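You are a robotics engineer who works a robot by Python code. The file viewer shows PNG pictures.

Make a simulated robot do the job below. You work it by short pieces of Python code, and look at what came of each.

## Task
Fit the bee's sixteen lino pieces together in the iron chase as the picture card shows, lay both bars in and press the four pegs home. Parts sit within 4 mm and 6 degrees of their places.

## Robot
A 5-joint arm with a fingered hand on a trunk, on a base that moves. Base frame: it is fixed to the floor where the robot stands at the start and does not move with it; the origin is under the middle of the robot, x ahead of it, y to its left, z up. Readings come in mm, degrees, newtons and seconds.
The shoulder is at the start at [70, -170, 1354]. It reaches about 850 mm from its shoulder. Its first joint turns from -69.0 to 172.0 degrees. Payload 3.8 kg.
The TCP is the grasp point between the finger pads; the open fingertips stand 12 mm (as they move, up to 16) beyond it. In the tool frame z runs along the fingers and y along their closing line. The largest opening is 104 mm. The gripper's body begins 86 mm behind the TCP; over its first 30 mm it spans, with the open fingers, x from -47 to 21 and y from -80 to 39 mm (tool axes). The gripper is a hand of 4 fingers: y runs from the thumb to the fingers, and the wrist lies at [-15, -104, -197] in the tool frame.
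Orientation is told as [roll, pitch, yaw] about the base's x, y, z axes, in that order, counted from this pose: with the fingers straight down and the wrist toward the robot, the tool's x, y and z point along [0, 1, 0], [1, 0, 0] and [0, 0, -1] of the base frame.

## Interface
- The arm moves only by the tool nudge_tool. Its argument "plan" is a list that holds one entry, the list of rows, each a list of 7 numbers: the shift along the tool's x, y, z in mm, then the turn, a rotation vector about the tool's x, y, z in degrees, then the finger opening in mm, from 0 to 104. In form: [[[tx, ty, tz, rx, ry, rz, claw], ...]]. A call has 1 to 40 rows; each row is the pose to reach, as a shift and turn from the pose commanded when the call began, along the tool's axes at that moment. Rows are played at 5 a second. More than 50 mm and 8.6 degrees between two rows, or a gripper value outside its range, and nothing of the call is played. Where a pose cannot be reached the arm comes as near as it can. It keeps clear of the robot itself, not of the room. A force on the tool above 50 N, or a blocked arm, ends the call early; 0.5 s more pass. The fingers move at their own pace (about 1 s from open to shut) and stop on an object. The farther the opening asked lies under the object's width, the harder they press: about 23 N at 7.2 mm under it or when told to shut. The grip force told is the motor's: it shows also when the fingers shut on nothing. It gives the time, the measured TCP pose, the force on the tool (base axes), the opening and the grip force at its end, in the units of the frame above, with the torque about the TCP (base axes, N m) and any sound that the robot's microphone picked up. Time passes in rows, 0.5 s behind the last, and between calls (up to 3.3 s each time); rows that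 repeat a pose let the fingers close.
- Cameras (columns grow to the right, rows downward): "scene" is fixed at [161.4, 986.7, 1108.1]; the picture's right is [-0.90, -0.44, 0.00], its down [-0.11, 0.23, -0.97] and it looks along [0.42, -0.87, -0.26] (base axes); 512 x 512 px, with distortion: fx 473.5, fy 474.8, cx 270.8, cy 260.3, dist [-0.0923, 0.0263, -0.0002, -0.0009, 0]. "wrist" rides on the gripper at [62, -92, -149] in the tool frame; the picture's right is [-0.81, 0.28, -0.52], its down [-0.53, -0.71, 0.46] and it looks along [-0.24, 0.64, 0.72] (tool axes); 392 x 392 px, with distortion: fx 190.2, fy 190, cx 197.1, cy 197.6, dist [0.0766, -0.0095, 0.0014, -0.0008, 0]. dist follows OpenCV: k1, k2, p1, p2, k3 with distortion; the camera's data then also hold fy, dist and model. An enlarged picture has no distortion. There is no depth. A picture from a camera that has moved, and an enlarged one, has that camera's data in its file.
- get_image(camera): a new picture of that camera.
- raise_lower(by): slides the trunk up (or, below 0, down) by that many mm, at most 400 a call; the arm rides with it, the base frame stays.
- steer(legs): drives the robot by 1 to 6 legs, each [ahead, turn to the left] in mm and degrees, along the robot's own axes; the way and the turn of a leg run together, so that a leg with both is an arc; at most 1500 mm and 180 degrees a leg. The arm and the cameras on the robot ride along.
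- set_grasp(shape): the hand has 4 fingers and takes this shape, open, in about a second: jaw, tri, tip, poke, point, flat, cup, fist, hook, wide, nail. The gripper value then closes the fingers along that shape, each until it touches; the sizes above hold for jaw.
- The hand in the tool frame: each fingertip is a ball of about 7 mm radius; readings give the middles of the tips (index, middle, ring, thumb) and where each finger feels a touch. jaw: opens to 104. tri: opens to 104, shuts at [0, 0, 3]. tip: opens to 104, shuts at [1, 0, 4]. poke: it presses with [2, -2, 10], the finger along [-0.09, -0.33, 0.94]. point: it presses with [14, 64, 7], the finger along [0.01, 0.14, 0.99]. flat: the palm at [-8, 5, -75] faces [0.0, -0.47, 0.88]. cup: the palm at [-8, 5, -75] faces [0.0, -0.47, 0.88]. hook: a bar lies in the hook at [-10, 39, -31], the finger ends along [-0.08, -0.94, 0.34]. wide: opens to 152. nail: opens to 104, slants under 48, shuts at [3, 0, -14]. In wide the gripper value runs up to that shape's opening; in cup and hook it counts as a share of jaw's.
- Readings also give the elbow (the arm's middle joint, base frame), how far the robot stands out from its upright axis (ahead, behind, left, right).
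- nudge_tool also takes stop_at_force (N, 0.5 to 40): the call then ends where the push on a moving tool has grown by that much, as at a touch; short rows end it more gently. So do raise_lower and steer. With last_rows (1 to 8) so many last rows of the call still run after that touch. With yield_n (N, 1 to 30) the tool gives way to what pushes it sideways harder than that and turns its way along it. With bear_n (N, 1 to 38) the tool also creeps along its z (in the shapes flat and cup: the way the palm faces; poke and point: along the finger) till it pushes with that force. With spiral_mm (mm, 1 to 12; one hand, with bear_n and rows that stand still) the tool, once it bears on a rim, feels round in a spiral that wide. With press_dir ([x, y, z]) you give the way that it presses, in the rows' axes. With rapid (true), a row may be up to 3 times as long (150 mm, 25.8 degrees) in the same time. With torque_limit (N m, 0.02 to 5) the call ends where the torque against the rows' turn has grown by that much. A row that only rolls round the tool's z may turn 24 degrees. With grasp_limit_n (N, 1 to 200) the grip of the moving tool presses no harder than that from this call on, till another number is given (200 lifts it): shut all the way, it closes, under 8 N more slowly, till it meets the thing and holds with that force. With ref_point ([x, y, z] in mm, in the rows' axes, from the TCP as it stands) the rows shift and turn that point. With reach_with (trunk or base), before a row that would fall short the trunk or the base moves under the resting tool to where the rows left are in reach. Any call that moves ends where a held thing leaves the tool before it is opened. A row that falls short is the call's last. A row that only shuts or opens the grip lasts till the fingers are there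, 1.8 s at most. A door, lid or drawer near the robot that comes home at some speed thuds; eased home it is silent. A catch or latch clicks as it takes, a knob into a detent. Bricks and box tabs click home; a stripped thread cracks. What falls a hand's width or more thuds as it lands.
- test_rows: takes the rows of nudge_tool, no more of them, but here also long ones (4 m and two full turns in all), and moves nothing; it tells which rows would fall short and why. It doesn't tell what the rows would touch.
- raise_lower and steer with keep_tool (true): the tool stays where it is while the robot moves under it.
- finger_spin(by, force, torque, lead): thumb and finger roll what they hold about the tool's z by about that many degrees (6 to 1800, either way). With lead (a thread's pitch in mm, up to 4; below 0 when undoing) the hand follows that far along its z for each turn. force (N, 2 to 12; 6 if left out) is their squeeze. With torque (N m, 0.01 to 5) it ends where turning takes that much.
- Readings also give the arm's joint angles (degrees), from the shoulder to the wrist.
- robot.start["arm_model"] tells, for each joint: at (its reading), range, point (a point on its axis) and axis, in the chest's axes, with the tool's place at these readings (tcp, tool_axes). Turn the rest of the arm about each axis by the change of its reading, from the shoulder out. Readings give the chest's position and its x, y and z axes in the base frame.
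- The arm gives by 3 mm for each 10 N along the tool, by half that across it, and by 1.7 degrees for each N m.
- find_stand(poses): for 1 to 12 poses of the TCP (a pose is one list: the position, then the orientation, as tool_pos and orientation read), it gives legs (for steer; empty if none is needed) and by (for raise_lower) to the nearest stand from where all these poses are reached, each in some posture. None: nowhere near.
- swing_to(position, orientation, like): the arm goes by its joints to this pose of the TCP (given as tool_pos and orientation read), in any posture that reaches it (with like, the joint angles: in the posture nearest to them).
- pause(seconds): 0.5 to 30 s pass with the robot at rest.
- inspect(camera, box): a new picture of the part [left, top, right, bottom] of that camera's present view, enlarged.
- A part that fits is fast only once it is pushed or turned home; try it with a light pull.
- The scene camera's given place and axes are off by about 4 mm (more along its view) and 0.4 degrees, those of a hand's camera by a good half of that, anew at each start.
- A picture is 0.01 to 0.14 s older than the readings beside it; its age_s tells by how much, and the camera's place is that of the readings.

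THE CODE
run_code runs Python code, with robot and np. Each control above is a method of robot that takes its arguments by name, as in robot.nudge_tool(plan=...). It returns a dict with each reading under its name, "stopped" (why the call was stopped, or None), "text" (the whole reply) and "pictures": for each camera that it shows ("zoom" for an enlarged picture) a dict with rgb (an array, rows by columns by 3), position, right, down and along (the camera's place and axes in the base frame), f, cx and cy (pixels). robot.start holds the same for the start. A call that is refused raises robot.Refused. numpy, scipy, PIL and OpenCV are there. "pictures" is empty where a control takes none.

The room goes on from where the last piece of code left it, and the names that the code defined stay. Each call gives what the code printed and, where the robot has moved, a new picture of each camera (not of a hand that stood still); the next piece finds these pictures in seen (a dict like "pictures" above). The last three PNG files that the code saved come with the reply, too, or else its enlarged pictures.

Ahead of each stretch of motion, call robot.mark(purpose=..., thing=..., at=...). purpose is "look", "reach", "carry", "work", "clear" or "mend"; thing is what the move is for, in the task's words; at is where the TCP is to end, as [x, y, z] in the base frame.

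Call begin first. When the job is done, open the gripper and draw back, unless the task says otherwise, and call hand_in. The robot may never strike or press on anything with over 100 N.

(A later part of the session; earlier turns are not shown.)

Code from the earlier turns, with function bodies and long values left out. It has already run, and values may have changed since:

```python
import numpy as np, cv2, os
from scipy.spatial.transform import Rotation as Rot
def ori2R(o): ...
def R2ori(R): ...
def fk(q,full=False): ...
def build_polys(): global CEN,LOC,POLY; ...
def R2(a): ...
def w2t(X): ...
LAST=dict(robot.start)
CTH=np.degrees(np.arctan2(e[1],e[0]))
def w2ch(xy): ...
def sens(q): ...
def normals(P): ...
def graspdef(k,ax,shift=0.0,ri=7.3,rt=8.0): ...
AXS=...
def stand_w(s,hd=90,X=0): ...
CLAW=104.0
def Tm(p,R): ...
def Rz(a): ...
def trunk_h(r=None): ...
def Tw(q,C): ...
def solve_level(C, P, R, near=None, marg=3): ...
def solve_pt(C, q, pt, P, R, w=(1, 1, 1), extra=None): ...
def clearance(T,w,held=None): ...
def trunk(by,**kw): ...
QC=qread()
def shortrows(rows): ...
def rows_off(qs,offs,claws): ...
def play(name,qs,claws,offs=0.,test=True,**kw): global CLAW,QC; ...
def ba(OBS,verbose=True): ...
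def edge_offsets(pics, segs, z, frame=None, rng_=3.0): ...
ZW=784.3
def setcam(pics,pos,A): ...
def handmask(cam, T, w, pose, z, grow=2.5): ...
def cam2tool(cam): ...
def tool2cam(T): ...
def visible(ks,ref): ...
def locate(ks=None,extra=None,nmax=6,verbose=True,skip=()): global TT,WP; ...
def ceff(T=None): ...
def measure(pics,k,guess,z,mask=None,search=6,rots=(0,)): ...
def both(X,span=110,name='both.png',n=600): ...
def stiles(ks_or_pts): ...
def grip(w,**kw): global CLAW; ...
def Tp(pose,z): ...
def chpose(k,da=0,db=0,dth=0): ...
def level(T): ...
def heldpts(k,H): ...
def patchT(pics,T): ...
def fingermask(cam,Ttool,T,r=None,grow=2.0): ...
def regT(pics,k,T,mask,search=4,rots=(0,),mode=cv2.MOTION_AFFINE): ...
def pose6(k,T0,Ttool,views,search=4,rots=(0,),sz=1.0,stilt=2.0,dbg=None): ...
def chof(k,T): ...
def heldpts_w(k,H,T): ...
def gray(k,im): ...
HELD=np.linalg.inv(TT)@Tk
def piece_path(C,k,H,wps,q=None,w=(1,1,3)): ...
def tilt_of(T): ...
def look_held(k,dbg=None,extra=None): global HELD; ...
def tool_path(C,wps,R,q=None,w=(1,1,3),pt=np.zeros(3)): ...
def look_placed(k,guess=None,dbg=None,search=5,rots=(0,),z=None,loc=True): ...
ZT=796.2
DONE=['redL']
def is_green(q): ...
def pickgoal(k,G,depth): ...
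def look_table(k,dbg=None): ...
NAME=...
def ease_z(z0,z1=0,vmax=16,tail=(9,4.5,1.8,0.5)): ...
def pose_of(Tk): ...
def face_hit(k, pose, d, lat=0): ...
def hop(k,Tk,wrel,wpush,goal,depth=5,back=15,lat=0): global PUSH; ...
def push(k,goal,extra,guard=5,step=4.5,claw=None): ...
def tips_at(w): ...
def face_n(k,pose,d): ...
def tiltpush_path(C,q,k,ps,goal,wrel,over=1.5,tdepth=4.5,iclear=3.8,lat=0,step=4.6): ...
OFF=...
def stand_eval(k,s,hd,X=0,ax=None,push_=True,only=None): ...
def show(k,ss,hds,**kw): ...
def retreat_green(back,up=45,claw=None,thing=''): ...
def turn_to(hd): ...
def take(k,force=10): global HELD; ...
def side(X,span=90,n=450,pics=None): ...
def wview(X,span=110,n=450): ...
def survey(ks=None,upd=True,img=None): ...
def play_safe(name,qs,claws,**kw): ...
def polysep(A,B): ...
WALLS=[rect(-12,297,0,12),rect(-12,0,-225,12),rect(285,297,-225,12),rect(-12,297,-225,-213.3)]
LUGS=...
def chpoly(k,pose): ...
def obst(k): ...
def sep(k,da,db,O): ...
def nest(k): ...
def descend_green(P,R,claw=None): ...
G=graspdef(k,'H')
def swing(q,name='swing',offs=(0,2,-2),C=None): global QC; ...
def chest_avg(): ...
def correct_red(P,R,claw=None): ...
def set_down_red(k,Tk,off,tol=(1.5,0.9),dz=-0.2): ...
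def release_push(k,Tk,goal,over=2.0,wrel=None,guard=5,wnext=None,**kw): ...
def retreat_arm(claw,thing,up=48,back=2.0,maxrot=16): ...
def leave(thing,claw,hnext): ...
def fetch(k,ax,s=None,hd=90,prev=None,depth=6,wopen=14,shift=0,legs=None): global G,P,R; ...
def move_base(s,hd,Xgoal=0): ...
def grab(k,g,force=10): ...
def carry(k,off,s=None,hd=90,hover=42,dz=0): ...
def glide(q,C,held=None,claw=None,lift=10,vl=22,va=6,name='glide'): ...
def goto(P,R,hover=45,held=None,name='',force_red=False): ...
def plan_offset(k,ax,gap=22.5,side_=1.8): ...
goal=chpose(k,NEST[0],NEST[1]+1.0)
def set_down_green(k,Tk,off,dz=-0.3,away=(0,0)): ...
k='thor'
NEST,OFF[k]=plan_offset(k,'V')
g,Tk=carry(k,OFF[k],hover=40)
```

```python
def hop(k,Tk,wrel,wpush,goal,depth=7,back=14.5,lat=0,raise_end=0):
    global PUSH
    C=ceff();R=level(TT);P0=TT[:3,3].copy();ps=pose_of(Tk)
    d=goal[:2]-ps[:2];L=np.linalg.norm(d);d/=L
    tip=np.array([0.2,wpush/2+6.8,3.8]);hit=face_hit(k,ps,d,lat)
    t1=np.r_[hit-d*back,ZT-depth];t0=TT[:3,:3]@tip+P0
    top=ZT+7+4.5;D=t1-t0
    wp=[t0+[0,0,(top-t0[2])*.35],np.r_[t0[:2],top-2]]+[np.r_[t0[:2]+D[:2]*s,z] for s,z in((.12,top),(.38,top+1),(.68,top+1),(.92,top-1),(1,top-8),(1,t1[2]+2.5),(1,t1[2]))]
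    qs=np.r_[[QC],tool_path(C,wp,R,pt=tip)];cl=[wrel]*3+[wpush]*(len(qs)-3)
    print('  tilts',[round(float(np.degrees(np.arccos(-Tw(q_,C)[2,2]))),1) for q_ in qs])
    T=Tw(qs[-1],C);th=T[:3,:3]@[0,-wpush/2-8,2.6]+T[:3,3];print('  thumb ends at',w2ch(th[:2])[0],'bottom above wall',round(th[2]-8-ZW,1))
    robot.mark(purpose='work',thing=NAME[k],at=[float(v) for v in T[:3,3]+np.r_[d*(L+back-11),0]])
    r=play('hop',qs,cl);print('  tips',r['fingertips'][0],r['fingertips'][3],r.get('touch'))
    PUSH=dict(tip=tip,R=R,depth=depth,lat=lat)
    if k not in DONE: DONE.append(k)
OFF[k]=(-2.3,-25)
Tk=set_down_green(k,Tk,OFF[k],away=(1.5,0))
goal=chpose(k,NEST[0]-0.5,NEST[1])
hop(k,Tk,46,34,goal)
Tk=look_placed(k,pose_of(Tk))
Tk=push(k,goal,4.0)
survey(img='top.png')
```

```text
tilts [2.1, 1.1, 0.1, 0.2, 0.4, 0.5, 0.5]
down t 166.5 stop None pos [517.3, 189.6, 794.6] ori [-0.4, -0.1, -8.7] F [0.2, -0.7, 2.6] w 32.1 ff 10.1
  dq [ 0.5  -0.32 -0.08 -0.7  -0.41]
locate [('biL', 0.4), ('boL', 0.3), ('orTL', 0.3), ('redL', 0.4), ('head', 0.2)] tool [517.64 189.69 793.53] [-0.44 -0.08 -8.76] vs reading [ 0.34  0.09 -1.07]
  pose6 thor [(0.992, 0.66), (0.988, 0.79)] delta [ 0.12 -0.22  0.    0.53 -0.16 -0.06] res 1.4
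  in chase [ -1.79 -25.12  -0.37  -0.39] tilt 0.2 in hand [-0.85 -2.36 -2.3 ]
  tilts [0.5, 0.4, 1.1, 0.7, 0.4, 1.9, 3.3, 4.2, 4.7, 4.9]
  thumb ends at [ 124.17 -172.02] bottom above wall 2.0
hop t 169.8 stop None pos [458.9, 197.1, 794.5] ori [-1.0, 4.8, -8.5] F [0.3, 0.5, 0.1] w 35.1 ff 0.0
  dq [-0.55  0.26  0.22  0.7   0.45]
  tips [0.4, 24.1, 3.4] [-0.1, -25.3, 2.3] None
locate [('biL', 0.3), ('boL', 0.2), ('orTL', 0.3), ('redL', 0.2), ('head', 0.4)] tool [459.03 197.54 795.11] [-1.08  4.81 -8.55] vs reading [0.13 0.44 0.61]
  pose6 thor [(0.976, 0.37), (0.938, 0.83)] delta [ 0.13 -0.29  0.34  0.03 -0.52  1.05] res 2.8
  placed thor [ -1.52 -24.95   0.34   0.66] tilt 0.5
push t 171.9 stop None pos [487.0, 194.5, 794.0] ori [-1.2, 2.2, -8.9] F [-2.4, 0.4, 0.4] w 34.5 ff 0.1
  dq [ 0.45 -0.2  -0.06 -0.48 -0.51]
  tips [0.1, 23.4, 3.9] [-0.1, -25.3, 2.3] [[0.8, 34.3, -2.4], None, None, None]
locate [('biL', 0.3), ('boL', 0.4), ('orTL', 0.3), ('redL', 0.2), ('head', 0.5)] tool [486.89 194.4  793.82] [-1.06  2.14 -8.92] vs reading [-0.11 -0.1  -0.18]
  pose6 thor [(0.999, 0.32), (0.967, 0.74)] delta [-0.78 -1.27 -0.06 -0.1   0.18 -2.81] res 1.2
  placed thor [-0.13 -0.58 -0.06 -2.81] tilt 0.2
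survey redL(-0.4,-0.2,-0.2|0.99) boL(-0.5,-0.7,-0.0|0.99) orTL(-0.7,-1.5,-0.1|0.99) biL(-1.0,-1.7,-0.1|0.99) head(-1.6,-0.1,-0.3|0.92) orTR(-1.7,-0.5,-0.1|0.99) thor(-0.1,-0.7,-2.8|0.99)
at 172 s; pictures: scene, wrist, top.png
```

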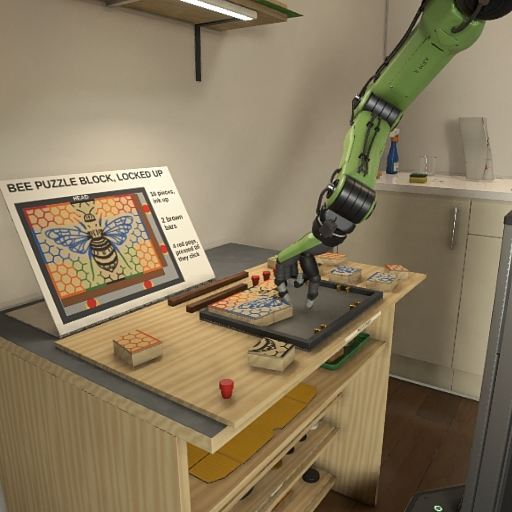

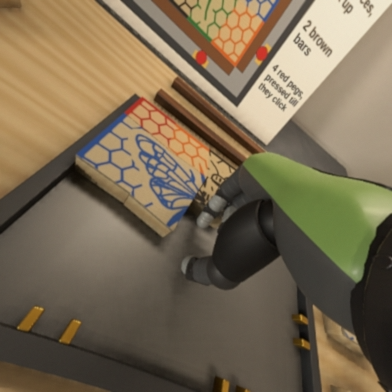

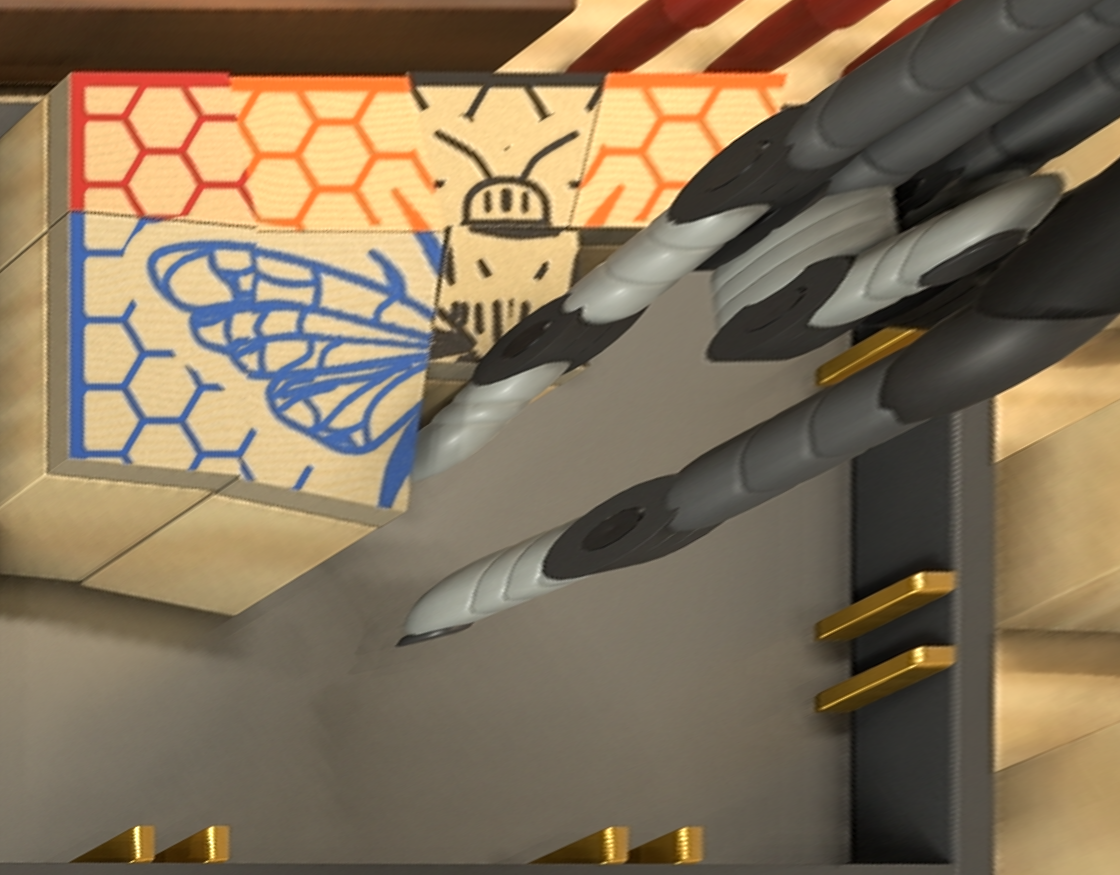

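```python
def stand_eval(k,s,hd,X=0,ax=None,push_=True,only=None,smax=1.7):
    G=graspdef(k,ax or AXS[k]);b=stand_w(s,hd,X);C=Tm([b[0],b[1],1354],Rz(b[2]));out={}
    P,R=pickgoal(k,G,6);ps=chpose(k,*OFF[k]);P2=np.r_[ps[:2]+R2(ps[2])@G['c'],ZT-1.8];R_2=ori2R([0,0,CTH+G['g']])
    for nm,(Px,Rx) in dict(pick=(P,R),place=(P2,R_2)).items():
        if only and nm!=only: continue
        a=solve_level(C,Px,Rx,marg=7)
        if a is None or not 1080<1354+a[1]<1440: return None
        q,dh=a;sn=sens(q)
        if np.abs(sn[:2]).max()>smax or abs(sn[2])>25: return None
        out[nm]=(q,1354+dh)
    if push_ and 'place' in out and (ax or AXS[k])=='H' and OFF[k][0]>5:
        q,h=out['place'];C[2,3]=h
        qs,ang=tiltpush_path(C,q,k,ps,chpose(k),G['w']+5,step=12);out['ang']=ang
    return out
for k_ in ('abd','biR'):
    for s in (-180,-160,-140,-120,-100,-80):
        e=stand_eval(k_,s,90,2)
        print(k_,s,e and (e['pick'][0].round(),round(e['pick'][1]),round(e['place'][1]),e['ang'][:,1].round(),e['ang'][:,2].round()))
for hd in (110,100,90,80,70,60):
    show('redR',range(-550,101,50),(hd,),only='pick',smax=2.5)
show('redR',range(-400,101,50),(90,),only='place')
show('boR',range(-300,1,25),(90,))
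show('grL',range(-400,201,50),(90,),only='pick',smax=2.5);show('grL',range(-100,301,25),(100,90,80,70),only='place',smax=2.5)
show('orBR',range(-100,301,50),(90,),only='pick');show('orBR',range(-100,301,50),(90,),only='place')
```

```text
abd -180 (array([-25.,  40.,  73., -53., 107.]), 1427, 1199, array([ 0., -3., -6., -9., -9., -6.,  3., 12., 13.]), array([ 1.,  2.,  6., 11., 12.,  7.,  5., 18., 20.]))
abd -160 (array([-29.,  40.,  74., -52., 109.]), 1426, 1213, array([ -3.,  -6.,  -9., -11., -11., -10.,  -7.,   2.,   4.]), array([ 1.,  5., 11., 19., 22., 16.,  9.,  5.,  8.]))
abd -140 (array([-33.,  42.,  77., -52., 112.]), 1422, 1228, array([ -4.,  -8., -11., -10.,  -9.,  -9.,  -9.,  -8.,  -8.]), array([ 2.,  8., 19., 32., 35., 29., 22., 13., 11.]))
abd -120 (array([-37.,  43.,  79., -51., 115.]), 1416, 1243, array([ -5.,  -9., -10.,  -8.,  -7.,  -8.,  -8.,  -8.,  -8.]), array([ 4., 13., 31., 43., 45., 39., 33., 26., 24.]))
abd -100 (array([-42.,  45.,  82., -50., 119.]), 1407, 1258, array([ -6., -10.,  -8.,  -6.,  -6.,  -6.,  -7.,  -7.,  -7.]), array([ 6., 22., 44., 53., 55., 48., 41., 34., 32.]))
abd -80 (array([-48.,  48.,  86., -50., 125.]), 1393, 1274, array([ 4.,  8., 10., 12., 12., 10.,  9.,  7.,  7.]), array([ -6., -11., -14., -16., -16., -15., -13., -11., -11.]))
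biR -180 (array([-40.,  44., 108., -78., 117.]), 1337, 1235, array([2., 5., 7., 9., 9., 7., 5., 2., 2.]), array([ -2.,  -6.,  -9., -10., -11.,  -9.,  -6.,  -3.,  -3.]))
biR -160 (array([-44.,  46., 110., -77., 120.]), 1334, 1250, array([3., 6., 8., 9., 9., 7., 6., 4., 3.]), array([ -3.,  -6.,  -9., -11., -11., -10.,  -7.,  -5.,  -5.]))
biR -140 (array([-49.,  49., 113., -76., 125.]), 1327, 1265, array([3., 6., 8., 9., 9., 8., 6., 4., 4.]), array([ -3.,  -7.,  -9., -11., -12., -10.,  -8.,  -6.,  -6.]))
biR -120 (array([-55.,  53., 115., -75., 131.]), 1317, 1280, array([3., 6., 8., 9., 9., 8., 6., 5., 5.]), array([ -3.,  -7.,  -9., -11., -12., -10.,  -9.,  -7.,  -6.]))
biR -100 None
biR -80 None
redR 110 -550:1382g | -500:1361g | -450:1323g
redR 100 -550:1321g | -500:1321g | -450:1307g | -400:1275g
redR 90 -550:1214g | -500:1247g | -450:1262g | -400:1260g
redR 80 -400:1204g | -350:1221g
redR 70 
redR 60 
redR 90 -300:1261g | -250:1326g | -200:1368g | -150:1396g | -100:1412g | -50:1416g | 0:1407g
boR 90 -275:1268/1219g | -250:1288/1253g | -225:1308/1278g | -200:1327/1298g | -175:1345/1313g | -150:1361/1324g | -125:1376/1332g | -100:1388/1337g
grL 90 -400:1134 | -350:1179 | -300:1217 | -250:1250 | -200:1276 | -150:1297 | -100:1312 | -50:1318 | 0:1315 | 50:1300 | 100:1267
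grL 100 -100:1298g | -75:1313g | -50:1325g | -25:1333g | 0:1339g | 25:1341g | 50:1340g | 75:1337g | 100:1330g | 125:1320g | 150:1306g
grL 90 50:1252g | 75:1261g | 100:1267g | 125:1268g | 150:1266g | 175:1260g
grL 80 
grL 70 
orBR 90 50:1114 | 100:1157 | 150:1195 | 200:1232 | 250:1269 | 300:1306
orBR 90 -100:1334 r9,7 | -50:1378 r6,5 | 0:1414 r5,4
at 172 s; pictures: none, as the robot has not moved
```

```python
for s in (-230,-250,-270,-290):
    e=stand_eval('abd',s,90,2)
    print(s,e and (e['pick'][0].round(),round(e['pick'][1]),e['place'][0].round(),round(e['place'][1]),e['ang'][:,1].round(),e['ang'][:,2].round()))
for s in (-250,-270,-290):
    e=stand_eval('abd',s,97,2,only='place')
    print(s,e and (e['place'][0].round(),round(e['place'][1]),e['ang'][:,1].round(),e['ang'][:,2].round()))
C=ceff();tip=PUSH['tip'];t0=TT[:3,:3]@tip+TT[:3,3];dB=np.r_[R2(CTH)@[0,1],0]
qs=tool_path(C,[t0+dB*0.8,t0+dB*1.5],PUSH['R'],pt=tip)
play('square',qs,CLAW,stop_at_force=4);survey(['head','thor','biL'])
```

```text
-230 (array([-17.,  38.,  69., -57., 102.]), 1423, array([-53., 113.,  97.,  -7., 113.]), 1162, array([ -1.,  -3.,  -7., -10., -10., -10., -11., -11., -11.]), array([ 2., 11., 20., 24., 25., 24., 24., 23., 23.]))
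-250 (array([-14.,  38.,  68., -58., 100.]), 1418, array([-53., 117.,  95.,  -5., 117.]), 1147, array([-1., -3., -6., -8., -8., -9., -9., -9., -9.]), array([ 2.,  8., 16., 21., 22., 21., 21., 21., 21.]))
-270 (array([-11.,  37.,  68., -60.,  98.]), 1411, array([-53., 121.,  92.,  -2., 121.]), 1131, array([-1., -3., -5., -7., -7., -8., -8., -8., -8.]), array([ 2.,  6., 13., 18., 19., 19., 19., 19., 19.]))
-290 (array([ -8.,  37.,  67., -62.,  96.]), 1403, array([-53., 124.,  89.,   1., 124.]), 1115, array([-1., -3., -4., -6., -6., -7., -7., -8., -8.]), array([ 1.,  5., 10., 15., 16., 16., 16., 16., 17.]))
-250 (array([-54., 104.,  91.,  -6., 110.]), 1195, array([ -0.,   0.,   5.,   7.,   7.,   3., -14., -22., -23.]), array([  1.,  -1.,  -6.,  -9., -10.,  -5., -17., -23., -24.]))
-270 (array([-55., 108.,  89.,  -4., 114.]), 1180, array([-1., -1.,  2., -4., -5.,  9., 17., 21., 22.]), array([ 1.,  6.,  6.,  4.,  5., 14., 24., 30., 31.]))
-290 (array([-55., 112.,  87.,  -2., 117.]), 1165, array([-1., -2., -4., -7., -7., -9., -9., -9., -9.]), array([ 1.,  6., 15., 20., 21., 21., 21., 21., 21.]))
square t 173.0 stop None pos [488.2, 193.6, 794.9] ori [-0.4, 2.2, -8.9] F [-2.9, -0.7, 2.1] w 33.7 ff 0.1
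  dq [-0.32  0.18  0.13  0.24  0.56]
survey head(-1.6,-0.1,-0.3|0.92) thor(0.6,0.1,-0.4|0.97) biL(-1.0,-1.7,-0.1|0.99)
at 173 s; pictures: scene, wrist, 1320_zoom.png, 1321_zoom.png, 1322_zoom.png
```

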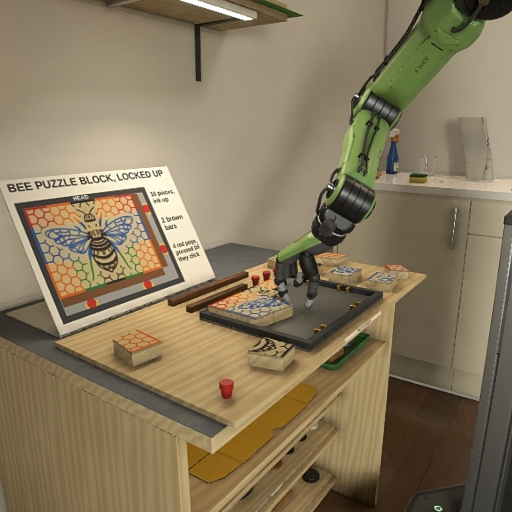

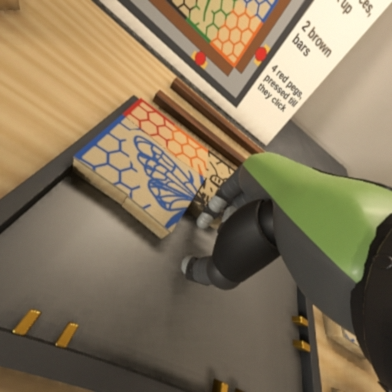

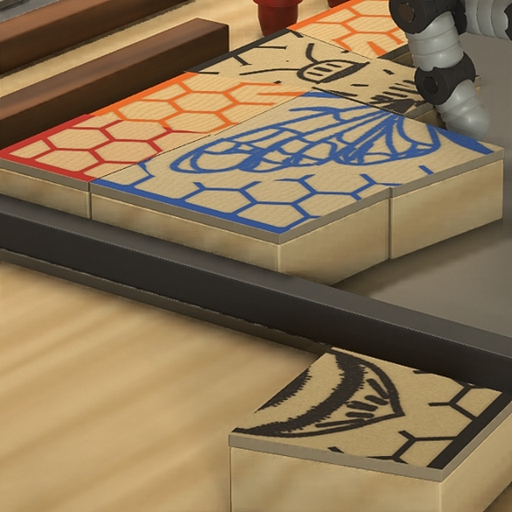

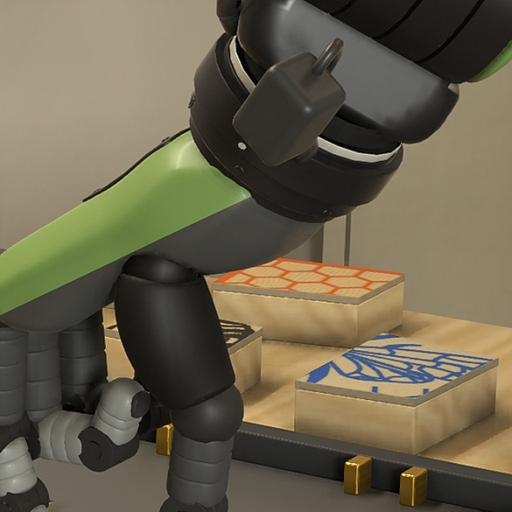

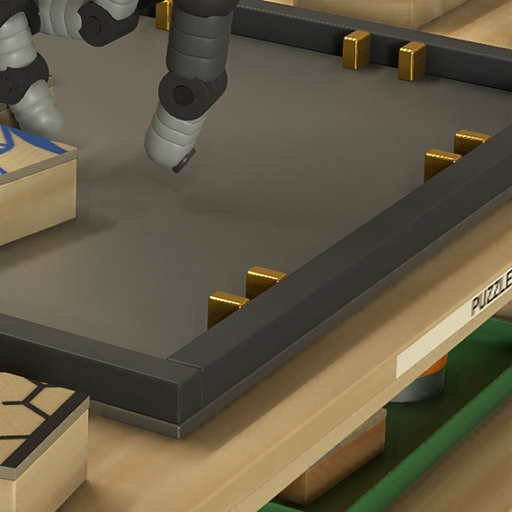

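```python
for s in (-95,-90,-85,-80,-75,-70,-65,-60):
    e=stand_eval('abd',s,90,2)
    print(s,e and (e['pick'][0].round(),sens(e['pick'][0]),round(e['pick'][1]),round(e['place'][1]),e['ang'][:,1].round(),e['ang'][:,2].round()))
```

```text
-95 (array([-44.,  46.,  83., -50., 121.]), array([ -0.63,   1.06, -16.7 ,   7.83,  -4.93]), 1404, 1262, array([ 5.,  8., 11., 12., 12., 10.,  9.,  7.,  7.]), array([ -7., -11., -14., -16., -16., -15., -13., -11., -10.]))
-90 (array([-45.,  46.,  84., -50., 122.]), array([ -0.69,   1.08, -16.96,   8.41,  -5.31]), 1400, 1266, array([ 5.,  8., 11., 12., 12., 10.,  9.,  7.,  7.]), array([ -7., -11., -14., -16., -16., -15., -13., -11., -10.]))
-85 (array([-46.,  47.,  85., -50., 123.]), array([ -0.77,   1.11, -17.26,   9.07,  -5.74]), 1397, 1270, array([ 4.,  8., 10., 12., 12., 10.,  9.,  7.,  7.]), array([ -7., -11., -14., -16., -16., -15., -13., -11., -11.]))
-80 (array([-48.,  48.,  86., -50., 125.]), array([ -0.85,   1.14, -17.61,   9.84,  -6.25]), 1393, 1274, array([ 4.,  8., 10., 12., 12., 10.,  9.,  7.,  7.]), array([ -6., -11., -14., -16., -16., -15., -13., -11., -11.]))
-75 None
-70 None
-65 None
-60 None
at 173 s; pictures: none, as the robot has not moved
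```

```python
def tiltpush_path(C,q,k,ps,goal,wrel,over=1.5,tdepth=4.5,iclear=3.8,lat=0,step=4.6):
    T0=Tw(q,C);ti,tt=tips_at(wrel);R=level(T0)
    t0=T0[:3,:3]@tt+T0[:3,3];i0=T0[:3,:3]@ti+T0[:3,3]
    d=goal[:2]-ps[:2];L=np.linalg.norm(d);d/=L
    tc=np.r_[face_hit(k,ps,d,lat)+face_n(k,ps,d)*7.5,ZT-tdepth];t1=tc-np.r_[d*2.0,0];zi=ZT+7+iclear
    wp=[(t0+(t1-t0)*s2,i0[2]+(zi-i0[2])*s) for s,s2 in((.15,0),(.45,.15),(.75,.5),(.95,.85),(1,1))]
    D=L+2+over;n=int(np.ceil(D/step))
    wp+=[(t1+np.r_[d*v,0],zi) for v in np.r_[np.linspace(0,D-1.5,n+1)[1:],D]]
    best=None;qa=q
    for seed in (0,10,-10):
        out=[];ang=[];q=qa
        for j,(P,z) in enumerate(wp):
            a=np.degrees(np.arcsin(np.clip((z-P[2]+1.3)/(ti[1]-tt[1]),-1,1)))
            Rr=R@Rot.from_euler('x',-a,degrees=True).as_matrix();ex=lambda T:[((T[:3,:3]@ti+T[:3,3])[2]-z)*10]
            if j==0 and seed: q=solve_pt(C,q,tt,P,Rr@Rot.from_rotvec([0,seed,-seed],degrees=True).as_matrix(),(0.1,1,0.7))
            q=solve_pt(C,q,tt,P,Rr,(0.1,1,0.7),extra=ex);out.append(q)
            T=Tw(q,C);ang.append(np.r_[Rot.from_matrix(R.T@T[:3,:3]).as_rotvec(degrees=True),(T[:3,:3]@ti+T[:3,3])[2]-z,np.linalg.norm(T[:3,:3]@tt+T[:3,3]-P)])
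        ang=np.array(ang);c=np.abs(ang[:,1:3]).max(0).sum()+np.abs(ang[:,3:]).max()*20
        if best is None or c<best[0]-0.5: best=(c,np.array(out),ang)
    return best[1],best[2]
def subdivide(qs,va=5.0):
    out=[];qa=QC
    for q in qs:
        a=np.degrees(Rot.from_matrix(fk(qa)[1].T@fk(q)[1]).magnitude());n=max(1,int(np.ceil(a/va)))
        out+=[qa+(q-qa)*(i+1)/n for i in range(n)];qa=q
    return np.array(out)
def release_push(k,Tk,goal,over=2.0,wrel=None,guard=5,**kw):
    wrel=wrel or G['w']+5
    C=ceff();qs,ang=tiltpush_path(C,QC,k,pose_of(Tk),goal,wrel,over=over,**kw)
    print('  angles',ang[[4,-1],:3].round(1).tolist(),'err',np.abs(ang[:,3:]).max().round(2))
    assert np.abs(ang[:,1]).max()<14 and np.abs(ang[:,2]).max()<22 and np.abs(ang[:,3:]).max()<0.7
    robot.mark(purpose='work',thing=NAME[k],at=[float(v) for v in Tw(qs[-1],C)[:3,3]])
    r=play_safe('release+push',np.r_[[QC],subdivide(qs)],wrel,stop_at_force=guard);print('  tips',r['fingertips'][0],r['fingertips'][3],r.get('touch'))
    if k not in DONE: DONE.append(k)
    return look_placed(k,goal,search=7,rots=(-4,0,4))
locate(verbose=False)
retreat_green(-TT[:2,1]*4,50,66,NAME['thor'])
k='abd';g=fetch(k,'H',-92)
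grab(k,g);survey()
NEST,OFF[k]=plan_offset(k,'H')
g,Tk=carry(k,OFF[k],hover=38)
```

```text
retreat t 174.5 stop None pos [485.0, 196.4, 845.0] ori [0.3, -1.1, -8.5] F [0.2, 0.6, -0.3] w 62.9 ff 0.0
  dq [ 0.38 -0.27  0.02 -0.33 -1.  ]
steer t 176.2 stop None pos [455.2, -4.5, 844.1] ori [0.2, -1.2, -9.2] F [-0.6, 0.6, 1.1] w 63.1 ff 0.1
  base [  1.67 -89.99  89.62]
goto abd green q [-44.  46.  84. -50. 121.] trunk 54.0 sens [ -0.68   1.07 -16.91   8.16  -5.14]
trunk 54.0 t 177.4 stop None pos [455.4, -5.1, 898.4] ori [0.5, -1.2, -9.1] F [-0.2, 0.0, 0.1] w 63.1 ff 0.0
swing t 178.9 stop None pos [559.4, -69.7, 824.2] ori [1.1, -1.3, -9.6] F [0.0, -0.1, 0.5] w 63.1 ff 0.1
  goal [560.37 -69.73 825.29] [ 1.02 -1.55 -9.97] dq [-0.2   0.23  0.24  0.16  0.  ]
locate [('biR', 0.3), ('abd', 0.2), ('grL', 0.2)] tool [560.1  -70.48 824.25] [ 1.04 -1.43 -9.64] vs reading [ 0.7  -0.78  0.05]
  to go [  0.27   0.75 -33.96] yaw -0.4
  end tilt [  0.04  -0.09 -10.02]
down t 180.2 stop None pos [561.4, -67.7, 791.9] ori [-0.1, -0.2, -10.1] F [-0.1, 1.0, 0.0] w 63.1 ff 0.0
  dq [ 0.23 -0.05 -0.07 -0.31 -0.04]
grip t 181.7 stop None pos [561.4, -67.7, 792.2] ori [-0.1, -0.2, -10.1] F [0.8, -0.3, 1.0] w 45.7 ff 9.7
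  tips [0.5, 29.6, 4.1] [-0.4, -32.4, 2.2] touch [[-0.1, 25.3, 3.7], None, None, [1.4, -26.8, 3.4]]
  skip grR 0.63 0.65
locate [('biR', 0.1), ('grL', 0.1)] tool [561.46 -69.05 790.96] [  0.1   -0.27 -10.19] vs reading [ 0.06 -1.35 -1.24]
  pose6 abd [(0.981, 0.74), (0.973, 0.89)] delta [ 0.24  0.16 -0.09  0.02 -0.02 -0.29] res 0.3
  in hand [-0.66 -0.74 -1.05] tilt 0.0
survey redL(-0.4,-0.2,-0.2|0.99) boL(-0.5,-0.7,-0.0|0.99) orTL(-0.7,-1.5,-0.1|0.99) biL(-1.0,-1.7,-0.1|0.99) head(-1.6,-0.1,-0.3|0.92) orTR(-1.7,-0.4,-0.1|0.98) thor(0.7,0.1,-0.1|0.99)
  nest (-1.0, 0.5) set-down (21.7, -1.5) to walls/lugs 76.8
goto abd red q [-53.  83. 102. -12.  83.] trunk -99.9 sens [ 0.78  0.14  1.71 -0.11 -0.02]
trunk 52.0 t 182.9 stop None pos [561.2, -69.0, 842.9] ori [-0.1, -0.2, -10.1] F [-0.8, -0.3, -0.8] w 45.5 ff 10.2
swing t 185.1 stop None pos [494.8, 169.2, 986.2] ori [0.3, -0.3, 81.6] F [-0.2, -0.9, 0.0] w 45.4 ff 9.5
  goal [495.28 169.27 985.08] [ 0.08 -0.25 81.41] dq [ 0.19 -0.07 -0.26  0.49 -0.13]
trunk -151.9 t 187.4 stop None pos [495.2, 170.7, 834.3] ori [0.3, -0.4, 81.6] F [-0.2, 0.2, -0.4] w 45.4 ff 9.6
locate [('orTR', 0.1)] tool [493.72 169.92 833.26] [ 0.26 -0.28 81.54] vs reading [-1.48 -0.78 -1.04]
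  pose6 abd [(0.97, 0.73), (0.985, 0.66)] delta [-0.27 -0.4   0.02  0.43  0.24  0.59] res 0.9
  in chase [21.73 -3.34 38.11  0.71] tilt 0.6 in hand [-0.46 -1.18 -1.06]
at 187 s; pictures: scene, wrist, 1390_zoom.png, 1391_zoom.png, 1392_zoom.png
```

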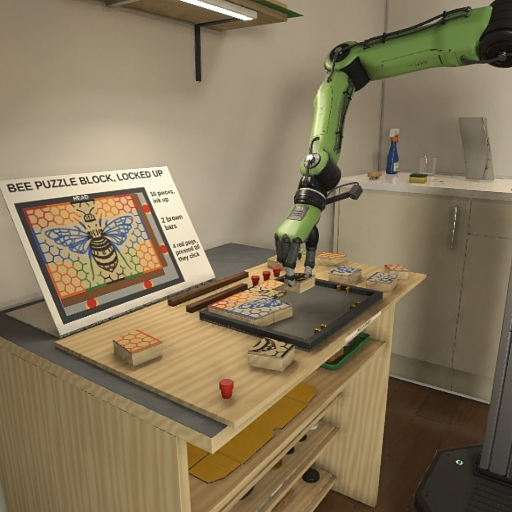

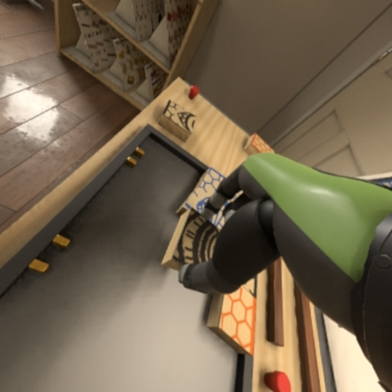

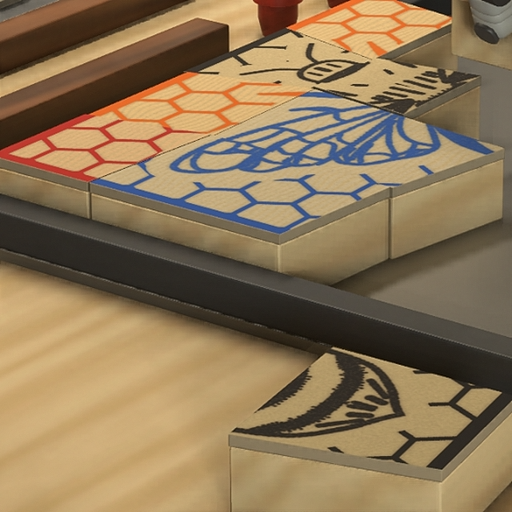

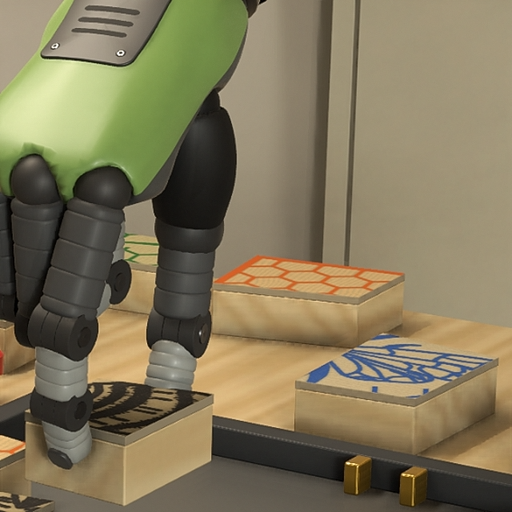

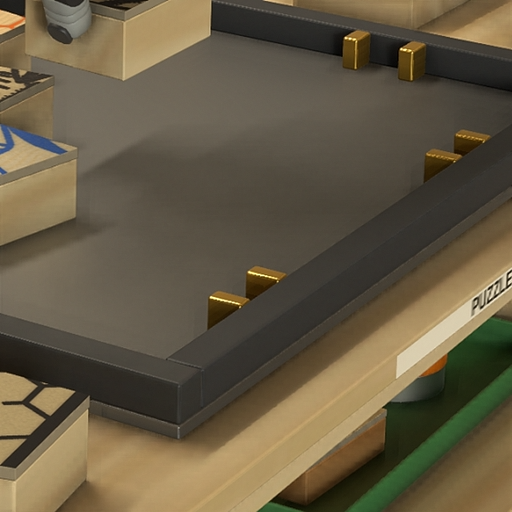

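```python
def set_down_red(k,Tk,off,ta=(-1.2,3.0),tb=(-2.8,0.8),dz=-0.2):
    c=chof(k,Tk)
    if not(ta[0]<c[0]-off[0]<ta[1] and tb[0]<c[1]-off[1]<tb[1]) or abs(c[3])>2:
        Tg=Tp(chpose(k,*off),ZT)@np.linalg.inv(HELD);correct_red(Tg[:3,3],Tg[:3,:3]);Tk=look_held(k);c=chof(k,Tk)
    A=chpoly(k,pose_of(Tk));s=min(polysep(A,B) for B in obst(k)+WALLS+LUGS);print('  clearance',round(s,1));assert s>0.7
    trunk(-c[2]+dz,stop_at_force=5)
    return look_held(k)
Tk=set_down_red(k,Tk,OFF[k])
goal=chpose(k,NEST[0],NEST[1]+1.0)
Tk=release_push(k,Tk,goal,over=2.2)
survey(img='top.png')
```

```text
clearance 3.8
trunk -38.3 t 190.3 stop None pos [496.0, 169.9, 795.8] ori [0.4, -0.4, 81.5] F [0.5, -0.3, 0.1] w 45.4 ff 9.5
  skip boL 0.2 0.72
locate [('orTR', 0.3)] tool [494.6  170.06 794.78] [ 0.34 -0.43 81.55] vs reading [-1.4   0.16 -1.02]
  pose6 abd [(0.966, 0.74), (0.985, 0.67)] delta [-0.21 -0.08  0.32 -0.32 -0.35 -0.13] res 0.6
  in chase [21.58 -2.69 -0.05  0.6 ] tilt 0.3 in hand [-0.26 -1.29 -1.38]
  angles [[-11.7, 12.1, -16.4], [-12.7, 6.5, -10.1]] err 0.09
release+push t 194.5 stop None pos [494.5, 193.4, 801.9] ori [5.2, -13.1, 91.1] F [0.5, -0.4, 0.7] w 57.3 ff 0.0
  dq [-0.11  0.06  0.09 -0.31  0.05]
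  tips [0.0, 34.5, 4.4] [0.1, -37.6, 3.5] [None, None, None, [-0.6, -30.3, 5.0]]
locate [('orTR', 0.4)] tool [493.89 193.46 802.3 ] [  5.13 -12.95  91.05] vs reading [-0.61  0.06  0.4 ]
  pose6 abd [(0.929, 0.67), (0.974, 0.51)] delta [-1.28  0.67 -0.1   0.1  -0.01 -0.  ] res 1.0
  placed abd [-1.47  0.14 -0.1  -0.  ] tilt 0.1
survey redL(-0.4,-0.2,-0.2|0.99) boL(-0.5,-0.7,-0.0|0.99) orTL(-0.7,-1.5,-0.1|0.99) biL(-1.0,-1.7,-0.1|0.98) head(-1.6,-0.1,-0.3|0.92) orTR(-1.6,-0.4,-0.2|0.86) thor(0.7,0.1,-0.2|0.99) abd(-1.2,0.3,-0.1|0.98)
at 194 s; pictures: scene, wrist, top.png
```

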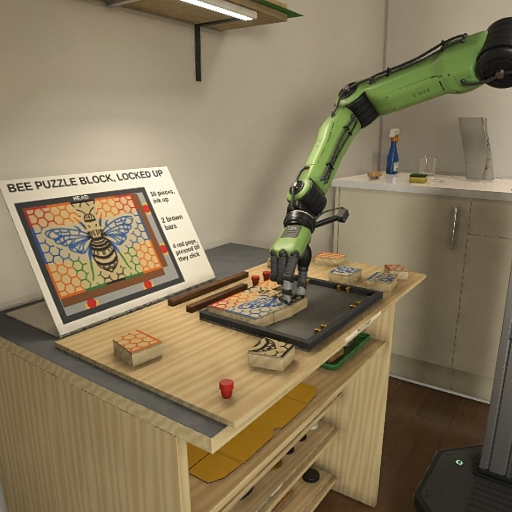

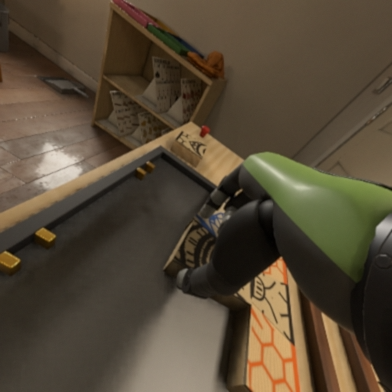

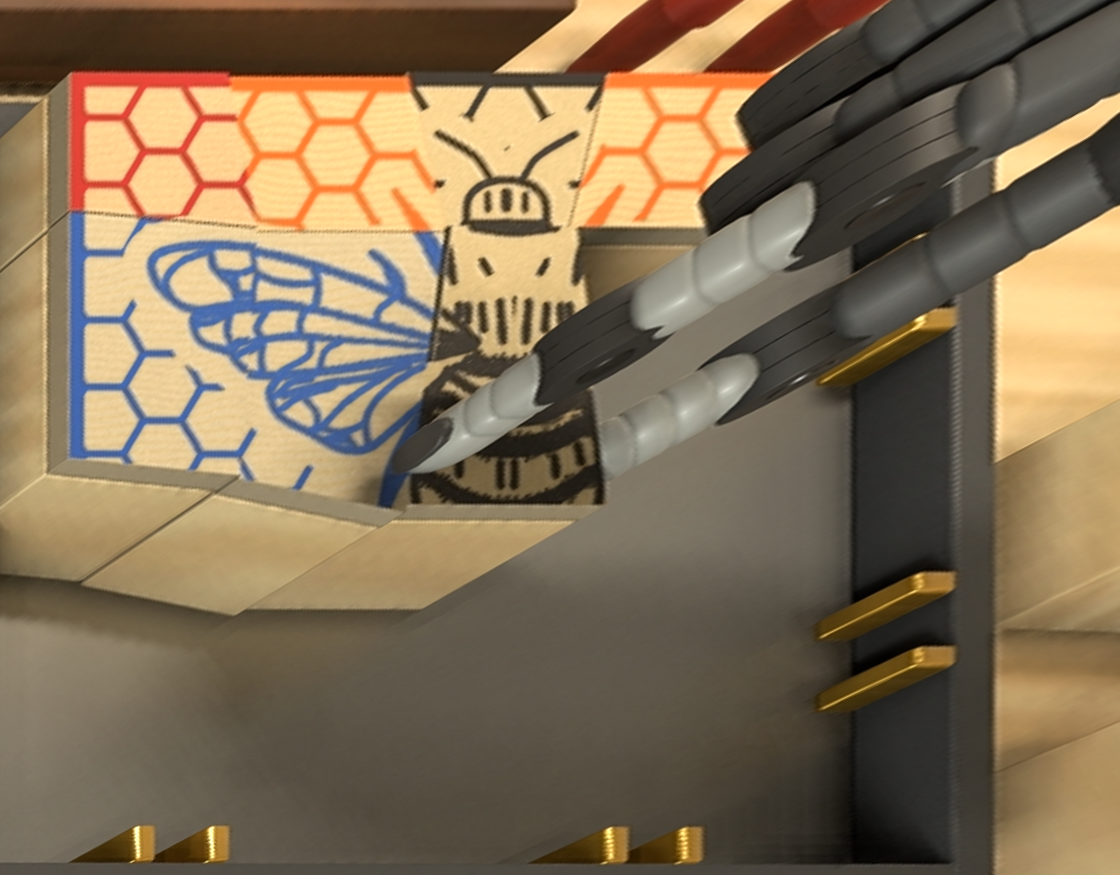

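```python
for s in (-400,-425,-450,-475,-500):
    e=stand_eval('redR',s,90,2,only='pick',smax=3)
    if e:
        q=e['pick'][0];qs=QC+np.linspace(0,1,30)[1:,None]*(q-QC)
        print(s,q.round(),sens(q),round(e['pick'][1]),shortrows(rows_off(qs,0,60))[1][:120])
G=graspdef('redR','H');P,R=pickgoal('redR',G,6)
print(R2ori(R),w2t(P))
```

```text
-400 [-29.  42. 124. -78.  77.] [ -0.21   1.32 -14.08  -3.54   2.65] 1258 every row is in reach
-425 [-23.  38. 120. -79.  72.] [ -0.03   1.44 -14.13  -4.94   3.54] 1261 every row is in reach
-450 [-17.  36. 117. -80.  68.] [  0.14   1.55 -14.26  -6.25   4.36] 1259 every row is in reach
-475 [-12.  34. 114. -82.  64.] [  0.3    1.67 -14.49  -7.58   5.2 ] 1254 every row is in reach
-500 [ -7.  32. 112. -84.  61.] [  0.48   1.81 -14.84  -9.02   6.11] 1244 every row is in reach
[  0.     0.   113.41] [[381.3  -79.3  790.29]]
at 194 s; pictures: scene, wrist
```

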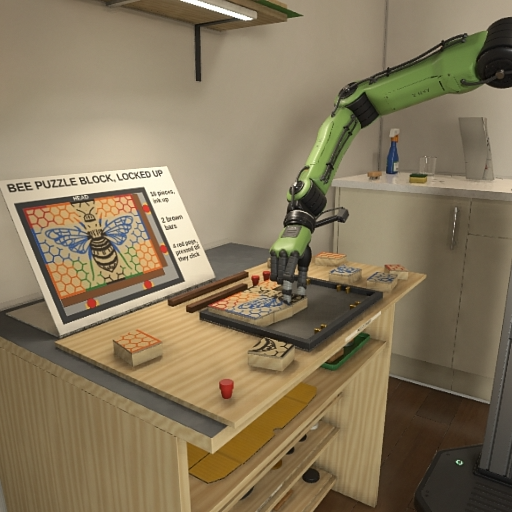

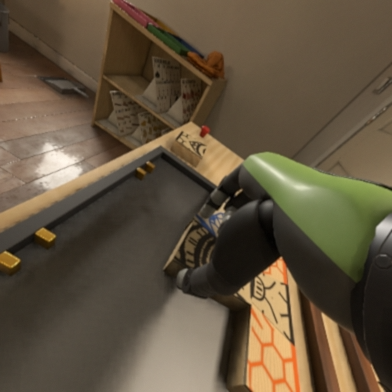

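```python
k='redR';g=fetch(k,'V',-415,prev='abd',depth=5,wopen=16)
grab(k,g);survey()
NEST=nest(k);print(NEST)
OFF[k]=(NEST[0]+3.5,-3.0)
g,Tk=carry(k,OFF[k],-165,hover=40)
```

```text
retreat rot [ 1.  3.  8. 13. 15. 16.] low [784. 792. 806. 819. 828. 831.]
grip t 195.0 stop None pos [494.4, 193.7, 801.9] ori [5.2, -13.1, 91.1] F [0.7, 0.3, 0.0] w 60.4 ff 0.1
  tips [-0.1, 37.1, 3.8] [-0.4, -37.9, 2.5] touch None
trunk 45.0 t 196.0 stop None pos [494.4, 192.9, 847.8] ori [5.1, -13.0, 90.9] F [0.3, 0.3, 0.7] w 60.9 ff 0.1
steer t 198.6 stop None pos [441.0, -134.8, 847.4] ori [5.1, -13.2, 91.7] F [0.3, -0.5, 0.1] w 60.9 ff 0.1
  base [   0.82 -428.03   90.13]
goto redR green q [-22.  38. 119. -78.  72.] trunk -42.2 sens [ -0.02   1.44 -14.19  -5.02   3.59]
swing t 201.4 stop None pos [364.3, -134.1, 868.1] ori [-0.7, -2.3, 30.5] F [-0.4, -0.4, 0.1] w 60.7 ff 0.2
  goal [ 365.13 -135.34  868.51] [-0.82 -2.3  30.34] dq [-0.12  0.06  0.    0.29 -0.05]
trunk -42.2 t 202.6 stop None pos [364.0, -134.6, 826.6] ori [-0.7, -2.4, 30.5] F [0.1, 0.5, -0.2] w 60.7 ff 0.1
locate [('redR', 0.3), ('boR', 0.2), ('biR', 0.1)] tool [ 364.82 -135.93  826.21] [-0.74 -2.38 30.55] vs reading [ 0.82 -1.33 -0.39]
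  to go [  0.31   0.59 -34.93] yaw -0.2
  end tilt [-0.01 -0.03 30.39]
down t 204.2 stop None pos [365.6, -135.4, 791.4] ori [-0.1, 0.1, 30.0] F [0.3, -0.7, -0.3] w 60.7 ff 0.1
  dq [-0.07 -0.01  0.13 -0.36  0.21]
grip t 206.1 stop None pos [365.6, -135.4, 791.2] ori [-0.1, 0.1, 30.0] F [0.3, 0.3, 0.3] w 36.8 ff 9.7
  tips [1.5, 23.8, 4.2] [0.2, -26.9, 3.4] touch [[1.6, 20.1, 3.6], None, None, [-0.4, -22.1, 2.8]]
  skip orBL 0.15 1.0
  skip grL 0.92 1.0
locate [('boR', 0.6), ('biR', 0.7), ('abd', 0.6)] tool [ 365.24 -136.46  791.01] [-0.07  0.11 30.14] vs reading [-0.36 -1.06 -0.19]
  pose6 redR [(0.995, 0.7), (0.956, 0.91)] delta [-1.51 -0.5   0.19 -0.11  0.49  0.14] res 0.9
  in hand [ 1.34 -1.69 -1.27] tilt 0.5
survey redL(-0.4,-0.2,-0.2|0.99) boL(-0.5,-0.7,-0.0|0.99) orTL(-0.7,-1.5,-0.1|0.99) biL(-1.0,-1.7,-0.1|0.99) head(-1.6,-0.1,-0.3|0.92) orTR(-1.7,-0.4,-0.1|0.98) thor(0.7,0.1,-0.2|0.99) abd(-1.2,0.4,-0.1|0.98)
(np.float64(-2.0), np.float64(0.5))
trunk 118.2 t 208.0 stop None pos [366.3, -136.0, 909.1] ori [-0.1, 0.1, 30.0] F [0.6, -0.1, 0.8] w 36.7 ff 9.9
steer t 210.3 stop None pos [405.2, 128.3, 909.6] ori [-0.1, 0.1, 30.0] F [0.6, -0.2, -0.3] w 35.0 ff 10.1
  base [  -0.26 -161.2    90.13]
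goto redR green q [ -9.  38.  74. -66.  94.] trunk 5.2 sens [  0.48   0.75 -13.46  -0.91   0.69]
trunk 5.2 t 211.0 stop None pos [405.9, 127.7, 914.6] ori [-0.1, 0.1, 30.0] F [0.4, -0.8, -0.2] w 35.0 ff 10.0
swing t 212.8 stop None pos [566.4, 76.9, 834.4] ori [-0.2, -3.3, -6.9] F [0.1, 0.0, -0.9] w 35.0 ff 10.3
  goal [565.89  74.85 834.95] [-0.4  -3.43 -7.14] dq [ 0.07 -0.04  0.04  0.27 -0.09]
  skip orBL 0.47 1.0
locate [('thor', 0.6), ('orTR', 1.1), ('head', 0.5), ('orTL', 0.3)] tool [566.03  75.9  833.91] [-0.09 -3.29 -6.94] vs reading [-0.37 -1.   -0.49]
  pose6 redR [(0.995, 0.71), (0.98, 0.86)] delta [-0.51  0.71 -0.02  0.13 -0.47 -0.68] res 0.6
  in chase [-0.17 -3.69 38.86 -0.47] tilt 3.4 in hand [ 1.98 -2.28 -1.28]
at 213 s; pictures: scene, wrist, 1506_zoom.png, 1508_zoom.png, 1509_zoom.png
```

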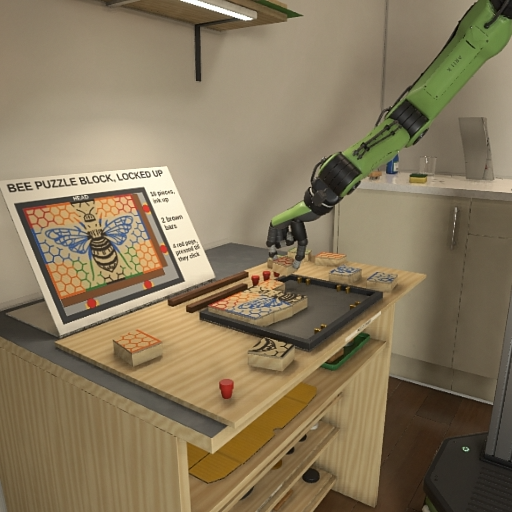

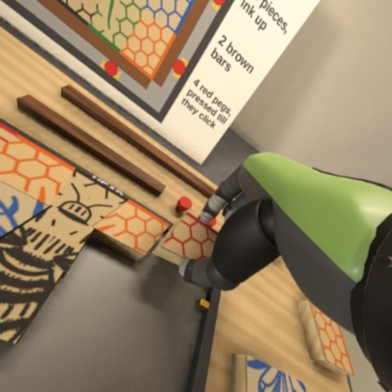

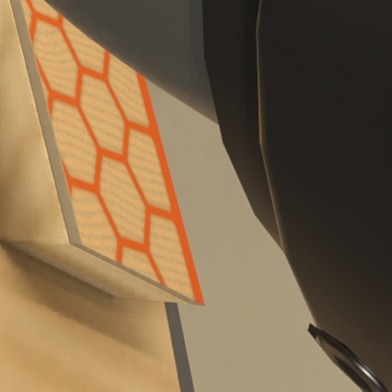

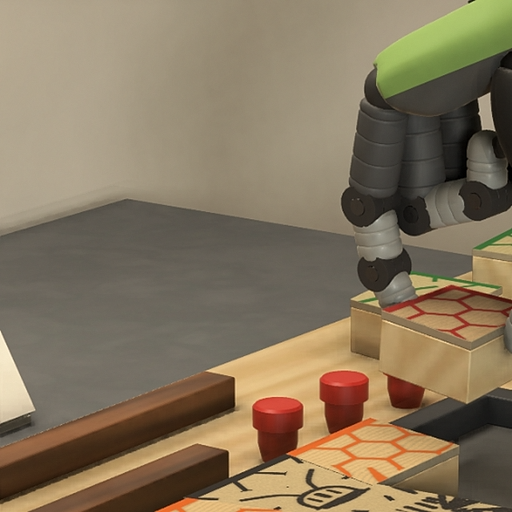

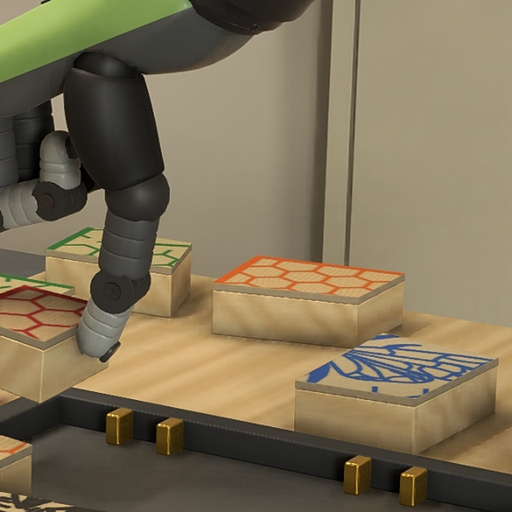

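```python
import inspect as _insp
def goto(P,R,hover=45,held=None,name='',force_red=False):
    P=np.array(P,float);C=chest_avg();q,dh=solve_level(C,P,R)
    green=is_green(q) and not force_red
    up=dh if green else dh+hover
    if green and abs(up)<10: up=0
    print('goto',name,'green' if green else 'red','q',q.round(),'trunk',round(up,1),'sens',sens(q))
    assert trunk_h()+up<1485
    w=CLAW if held is None else LAST['gripper_width']
    def Cz(z): C2=C.copy();C2[2,3]+=z;return C2
    def cand(hv): return solve_pt(Cz(up),q,np.zeros(3),P+[0,0,hv],R,(1,1,3)) if green else q
    def low(qh,z):
        cl=np.array([clearance(Tw(q_,Cz(z)),w,held) for q_ in QC+np.linspace(0,1,16)[:,None]*(qh-QC)]);return cl.min(0)
    pre=up if up>8 else 0
    z0=clearance(Tw(QC,C),w,held)[0]
    if z0+pre<ZT+12: pre=max(pre,ZT+(14 if held is None else 26)-z0)
    if pre>0: trunk(pre)
    ok=False
    for h in ((hover,hover+15,hover+30) if green else (0,)):
        lo=low(cand(h),pre)
        if lo[0]>ZT+7 and lo[1]>20:
            try: swing(cand(h),offs=(0,) if green else (0,2,-2),C=Cz(pre));ok=True;break
            except robot.Refused as e: print('  swing refused',h)
    if not ok: assert glide(cand(hover),Cz(pre),held)
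    rest=up-pre
    if rest<(-10 if green else -30): trunk(rest)
    return green
C=ceff();na=NEST[0]
wps=[(na+3,-3.3,33,0),(na+3.3,-3,23,0),(na+3,-3,13,0),(na+2.7,-2.7,6,0),(na+2.2,-2.2,2.8,0),(na+1.2,-1.2,1.6,0),(na+0.4,-0.3,1.5,0),(na,0.3,1.5,0)]
qs=piece_path(C,k,HELD,wps)
r=play('down',qs,0,stop_at_force=4)
Tk=look_held(k)
```

```text
down t 215.3 stop None pos [569.2, 75.7, 798.7] ori [-0.7, -0.6, -6.8] F [-0.5, 0.2, -0.6] w 35.0 ff 9.2
  dq [ 0.15 -0.12  0.06 -0.66  0.11]
  skip grL 0.27 0.56
locate [('thor', 0.6), ('orTR', 1.3), ('head', 0.6), ('orTL', 0.3)] tool [569.02  76.82 797.33] [-0.69 -0.51 -6.93] vs reading [-0.18  1.12 -1.37]
  pose6 redR [(0.994, 0.71), (0.985, 0.87)] delta [ 0.02 -0.4   0.01 -0.5   0.3   0.89] res 0.6
  in chase [-1.16 -0.75  2.37  0.41] tilt 0.9 in hand [ 1.59 -2.21 -1.28]
at 215 s; pictures: scene, wrist, 1532_zoom.png, 1533_zoom.png, 1534_zoom.png
```

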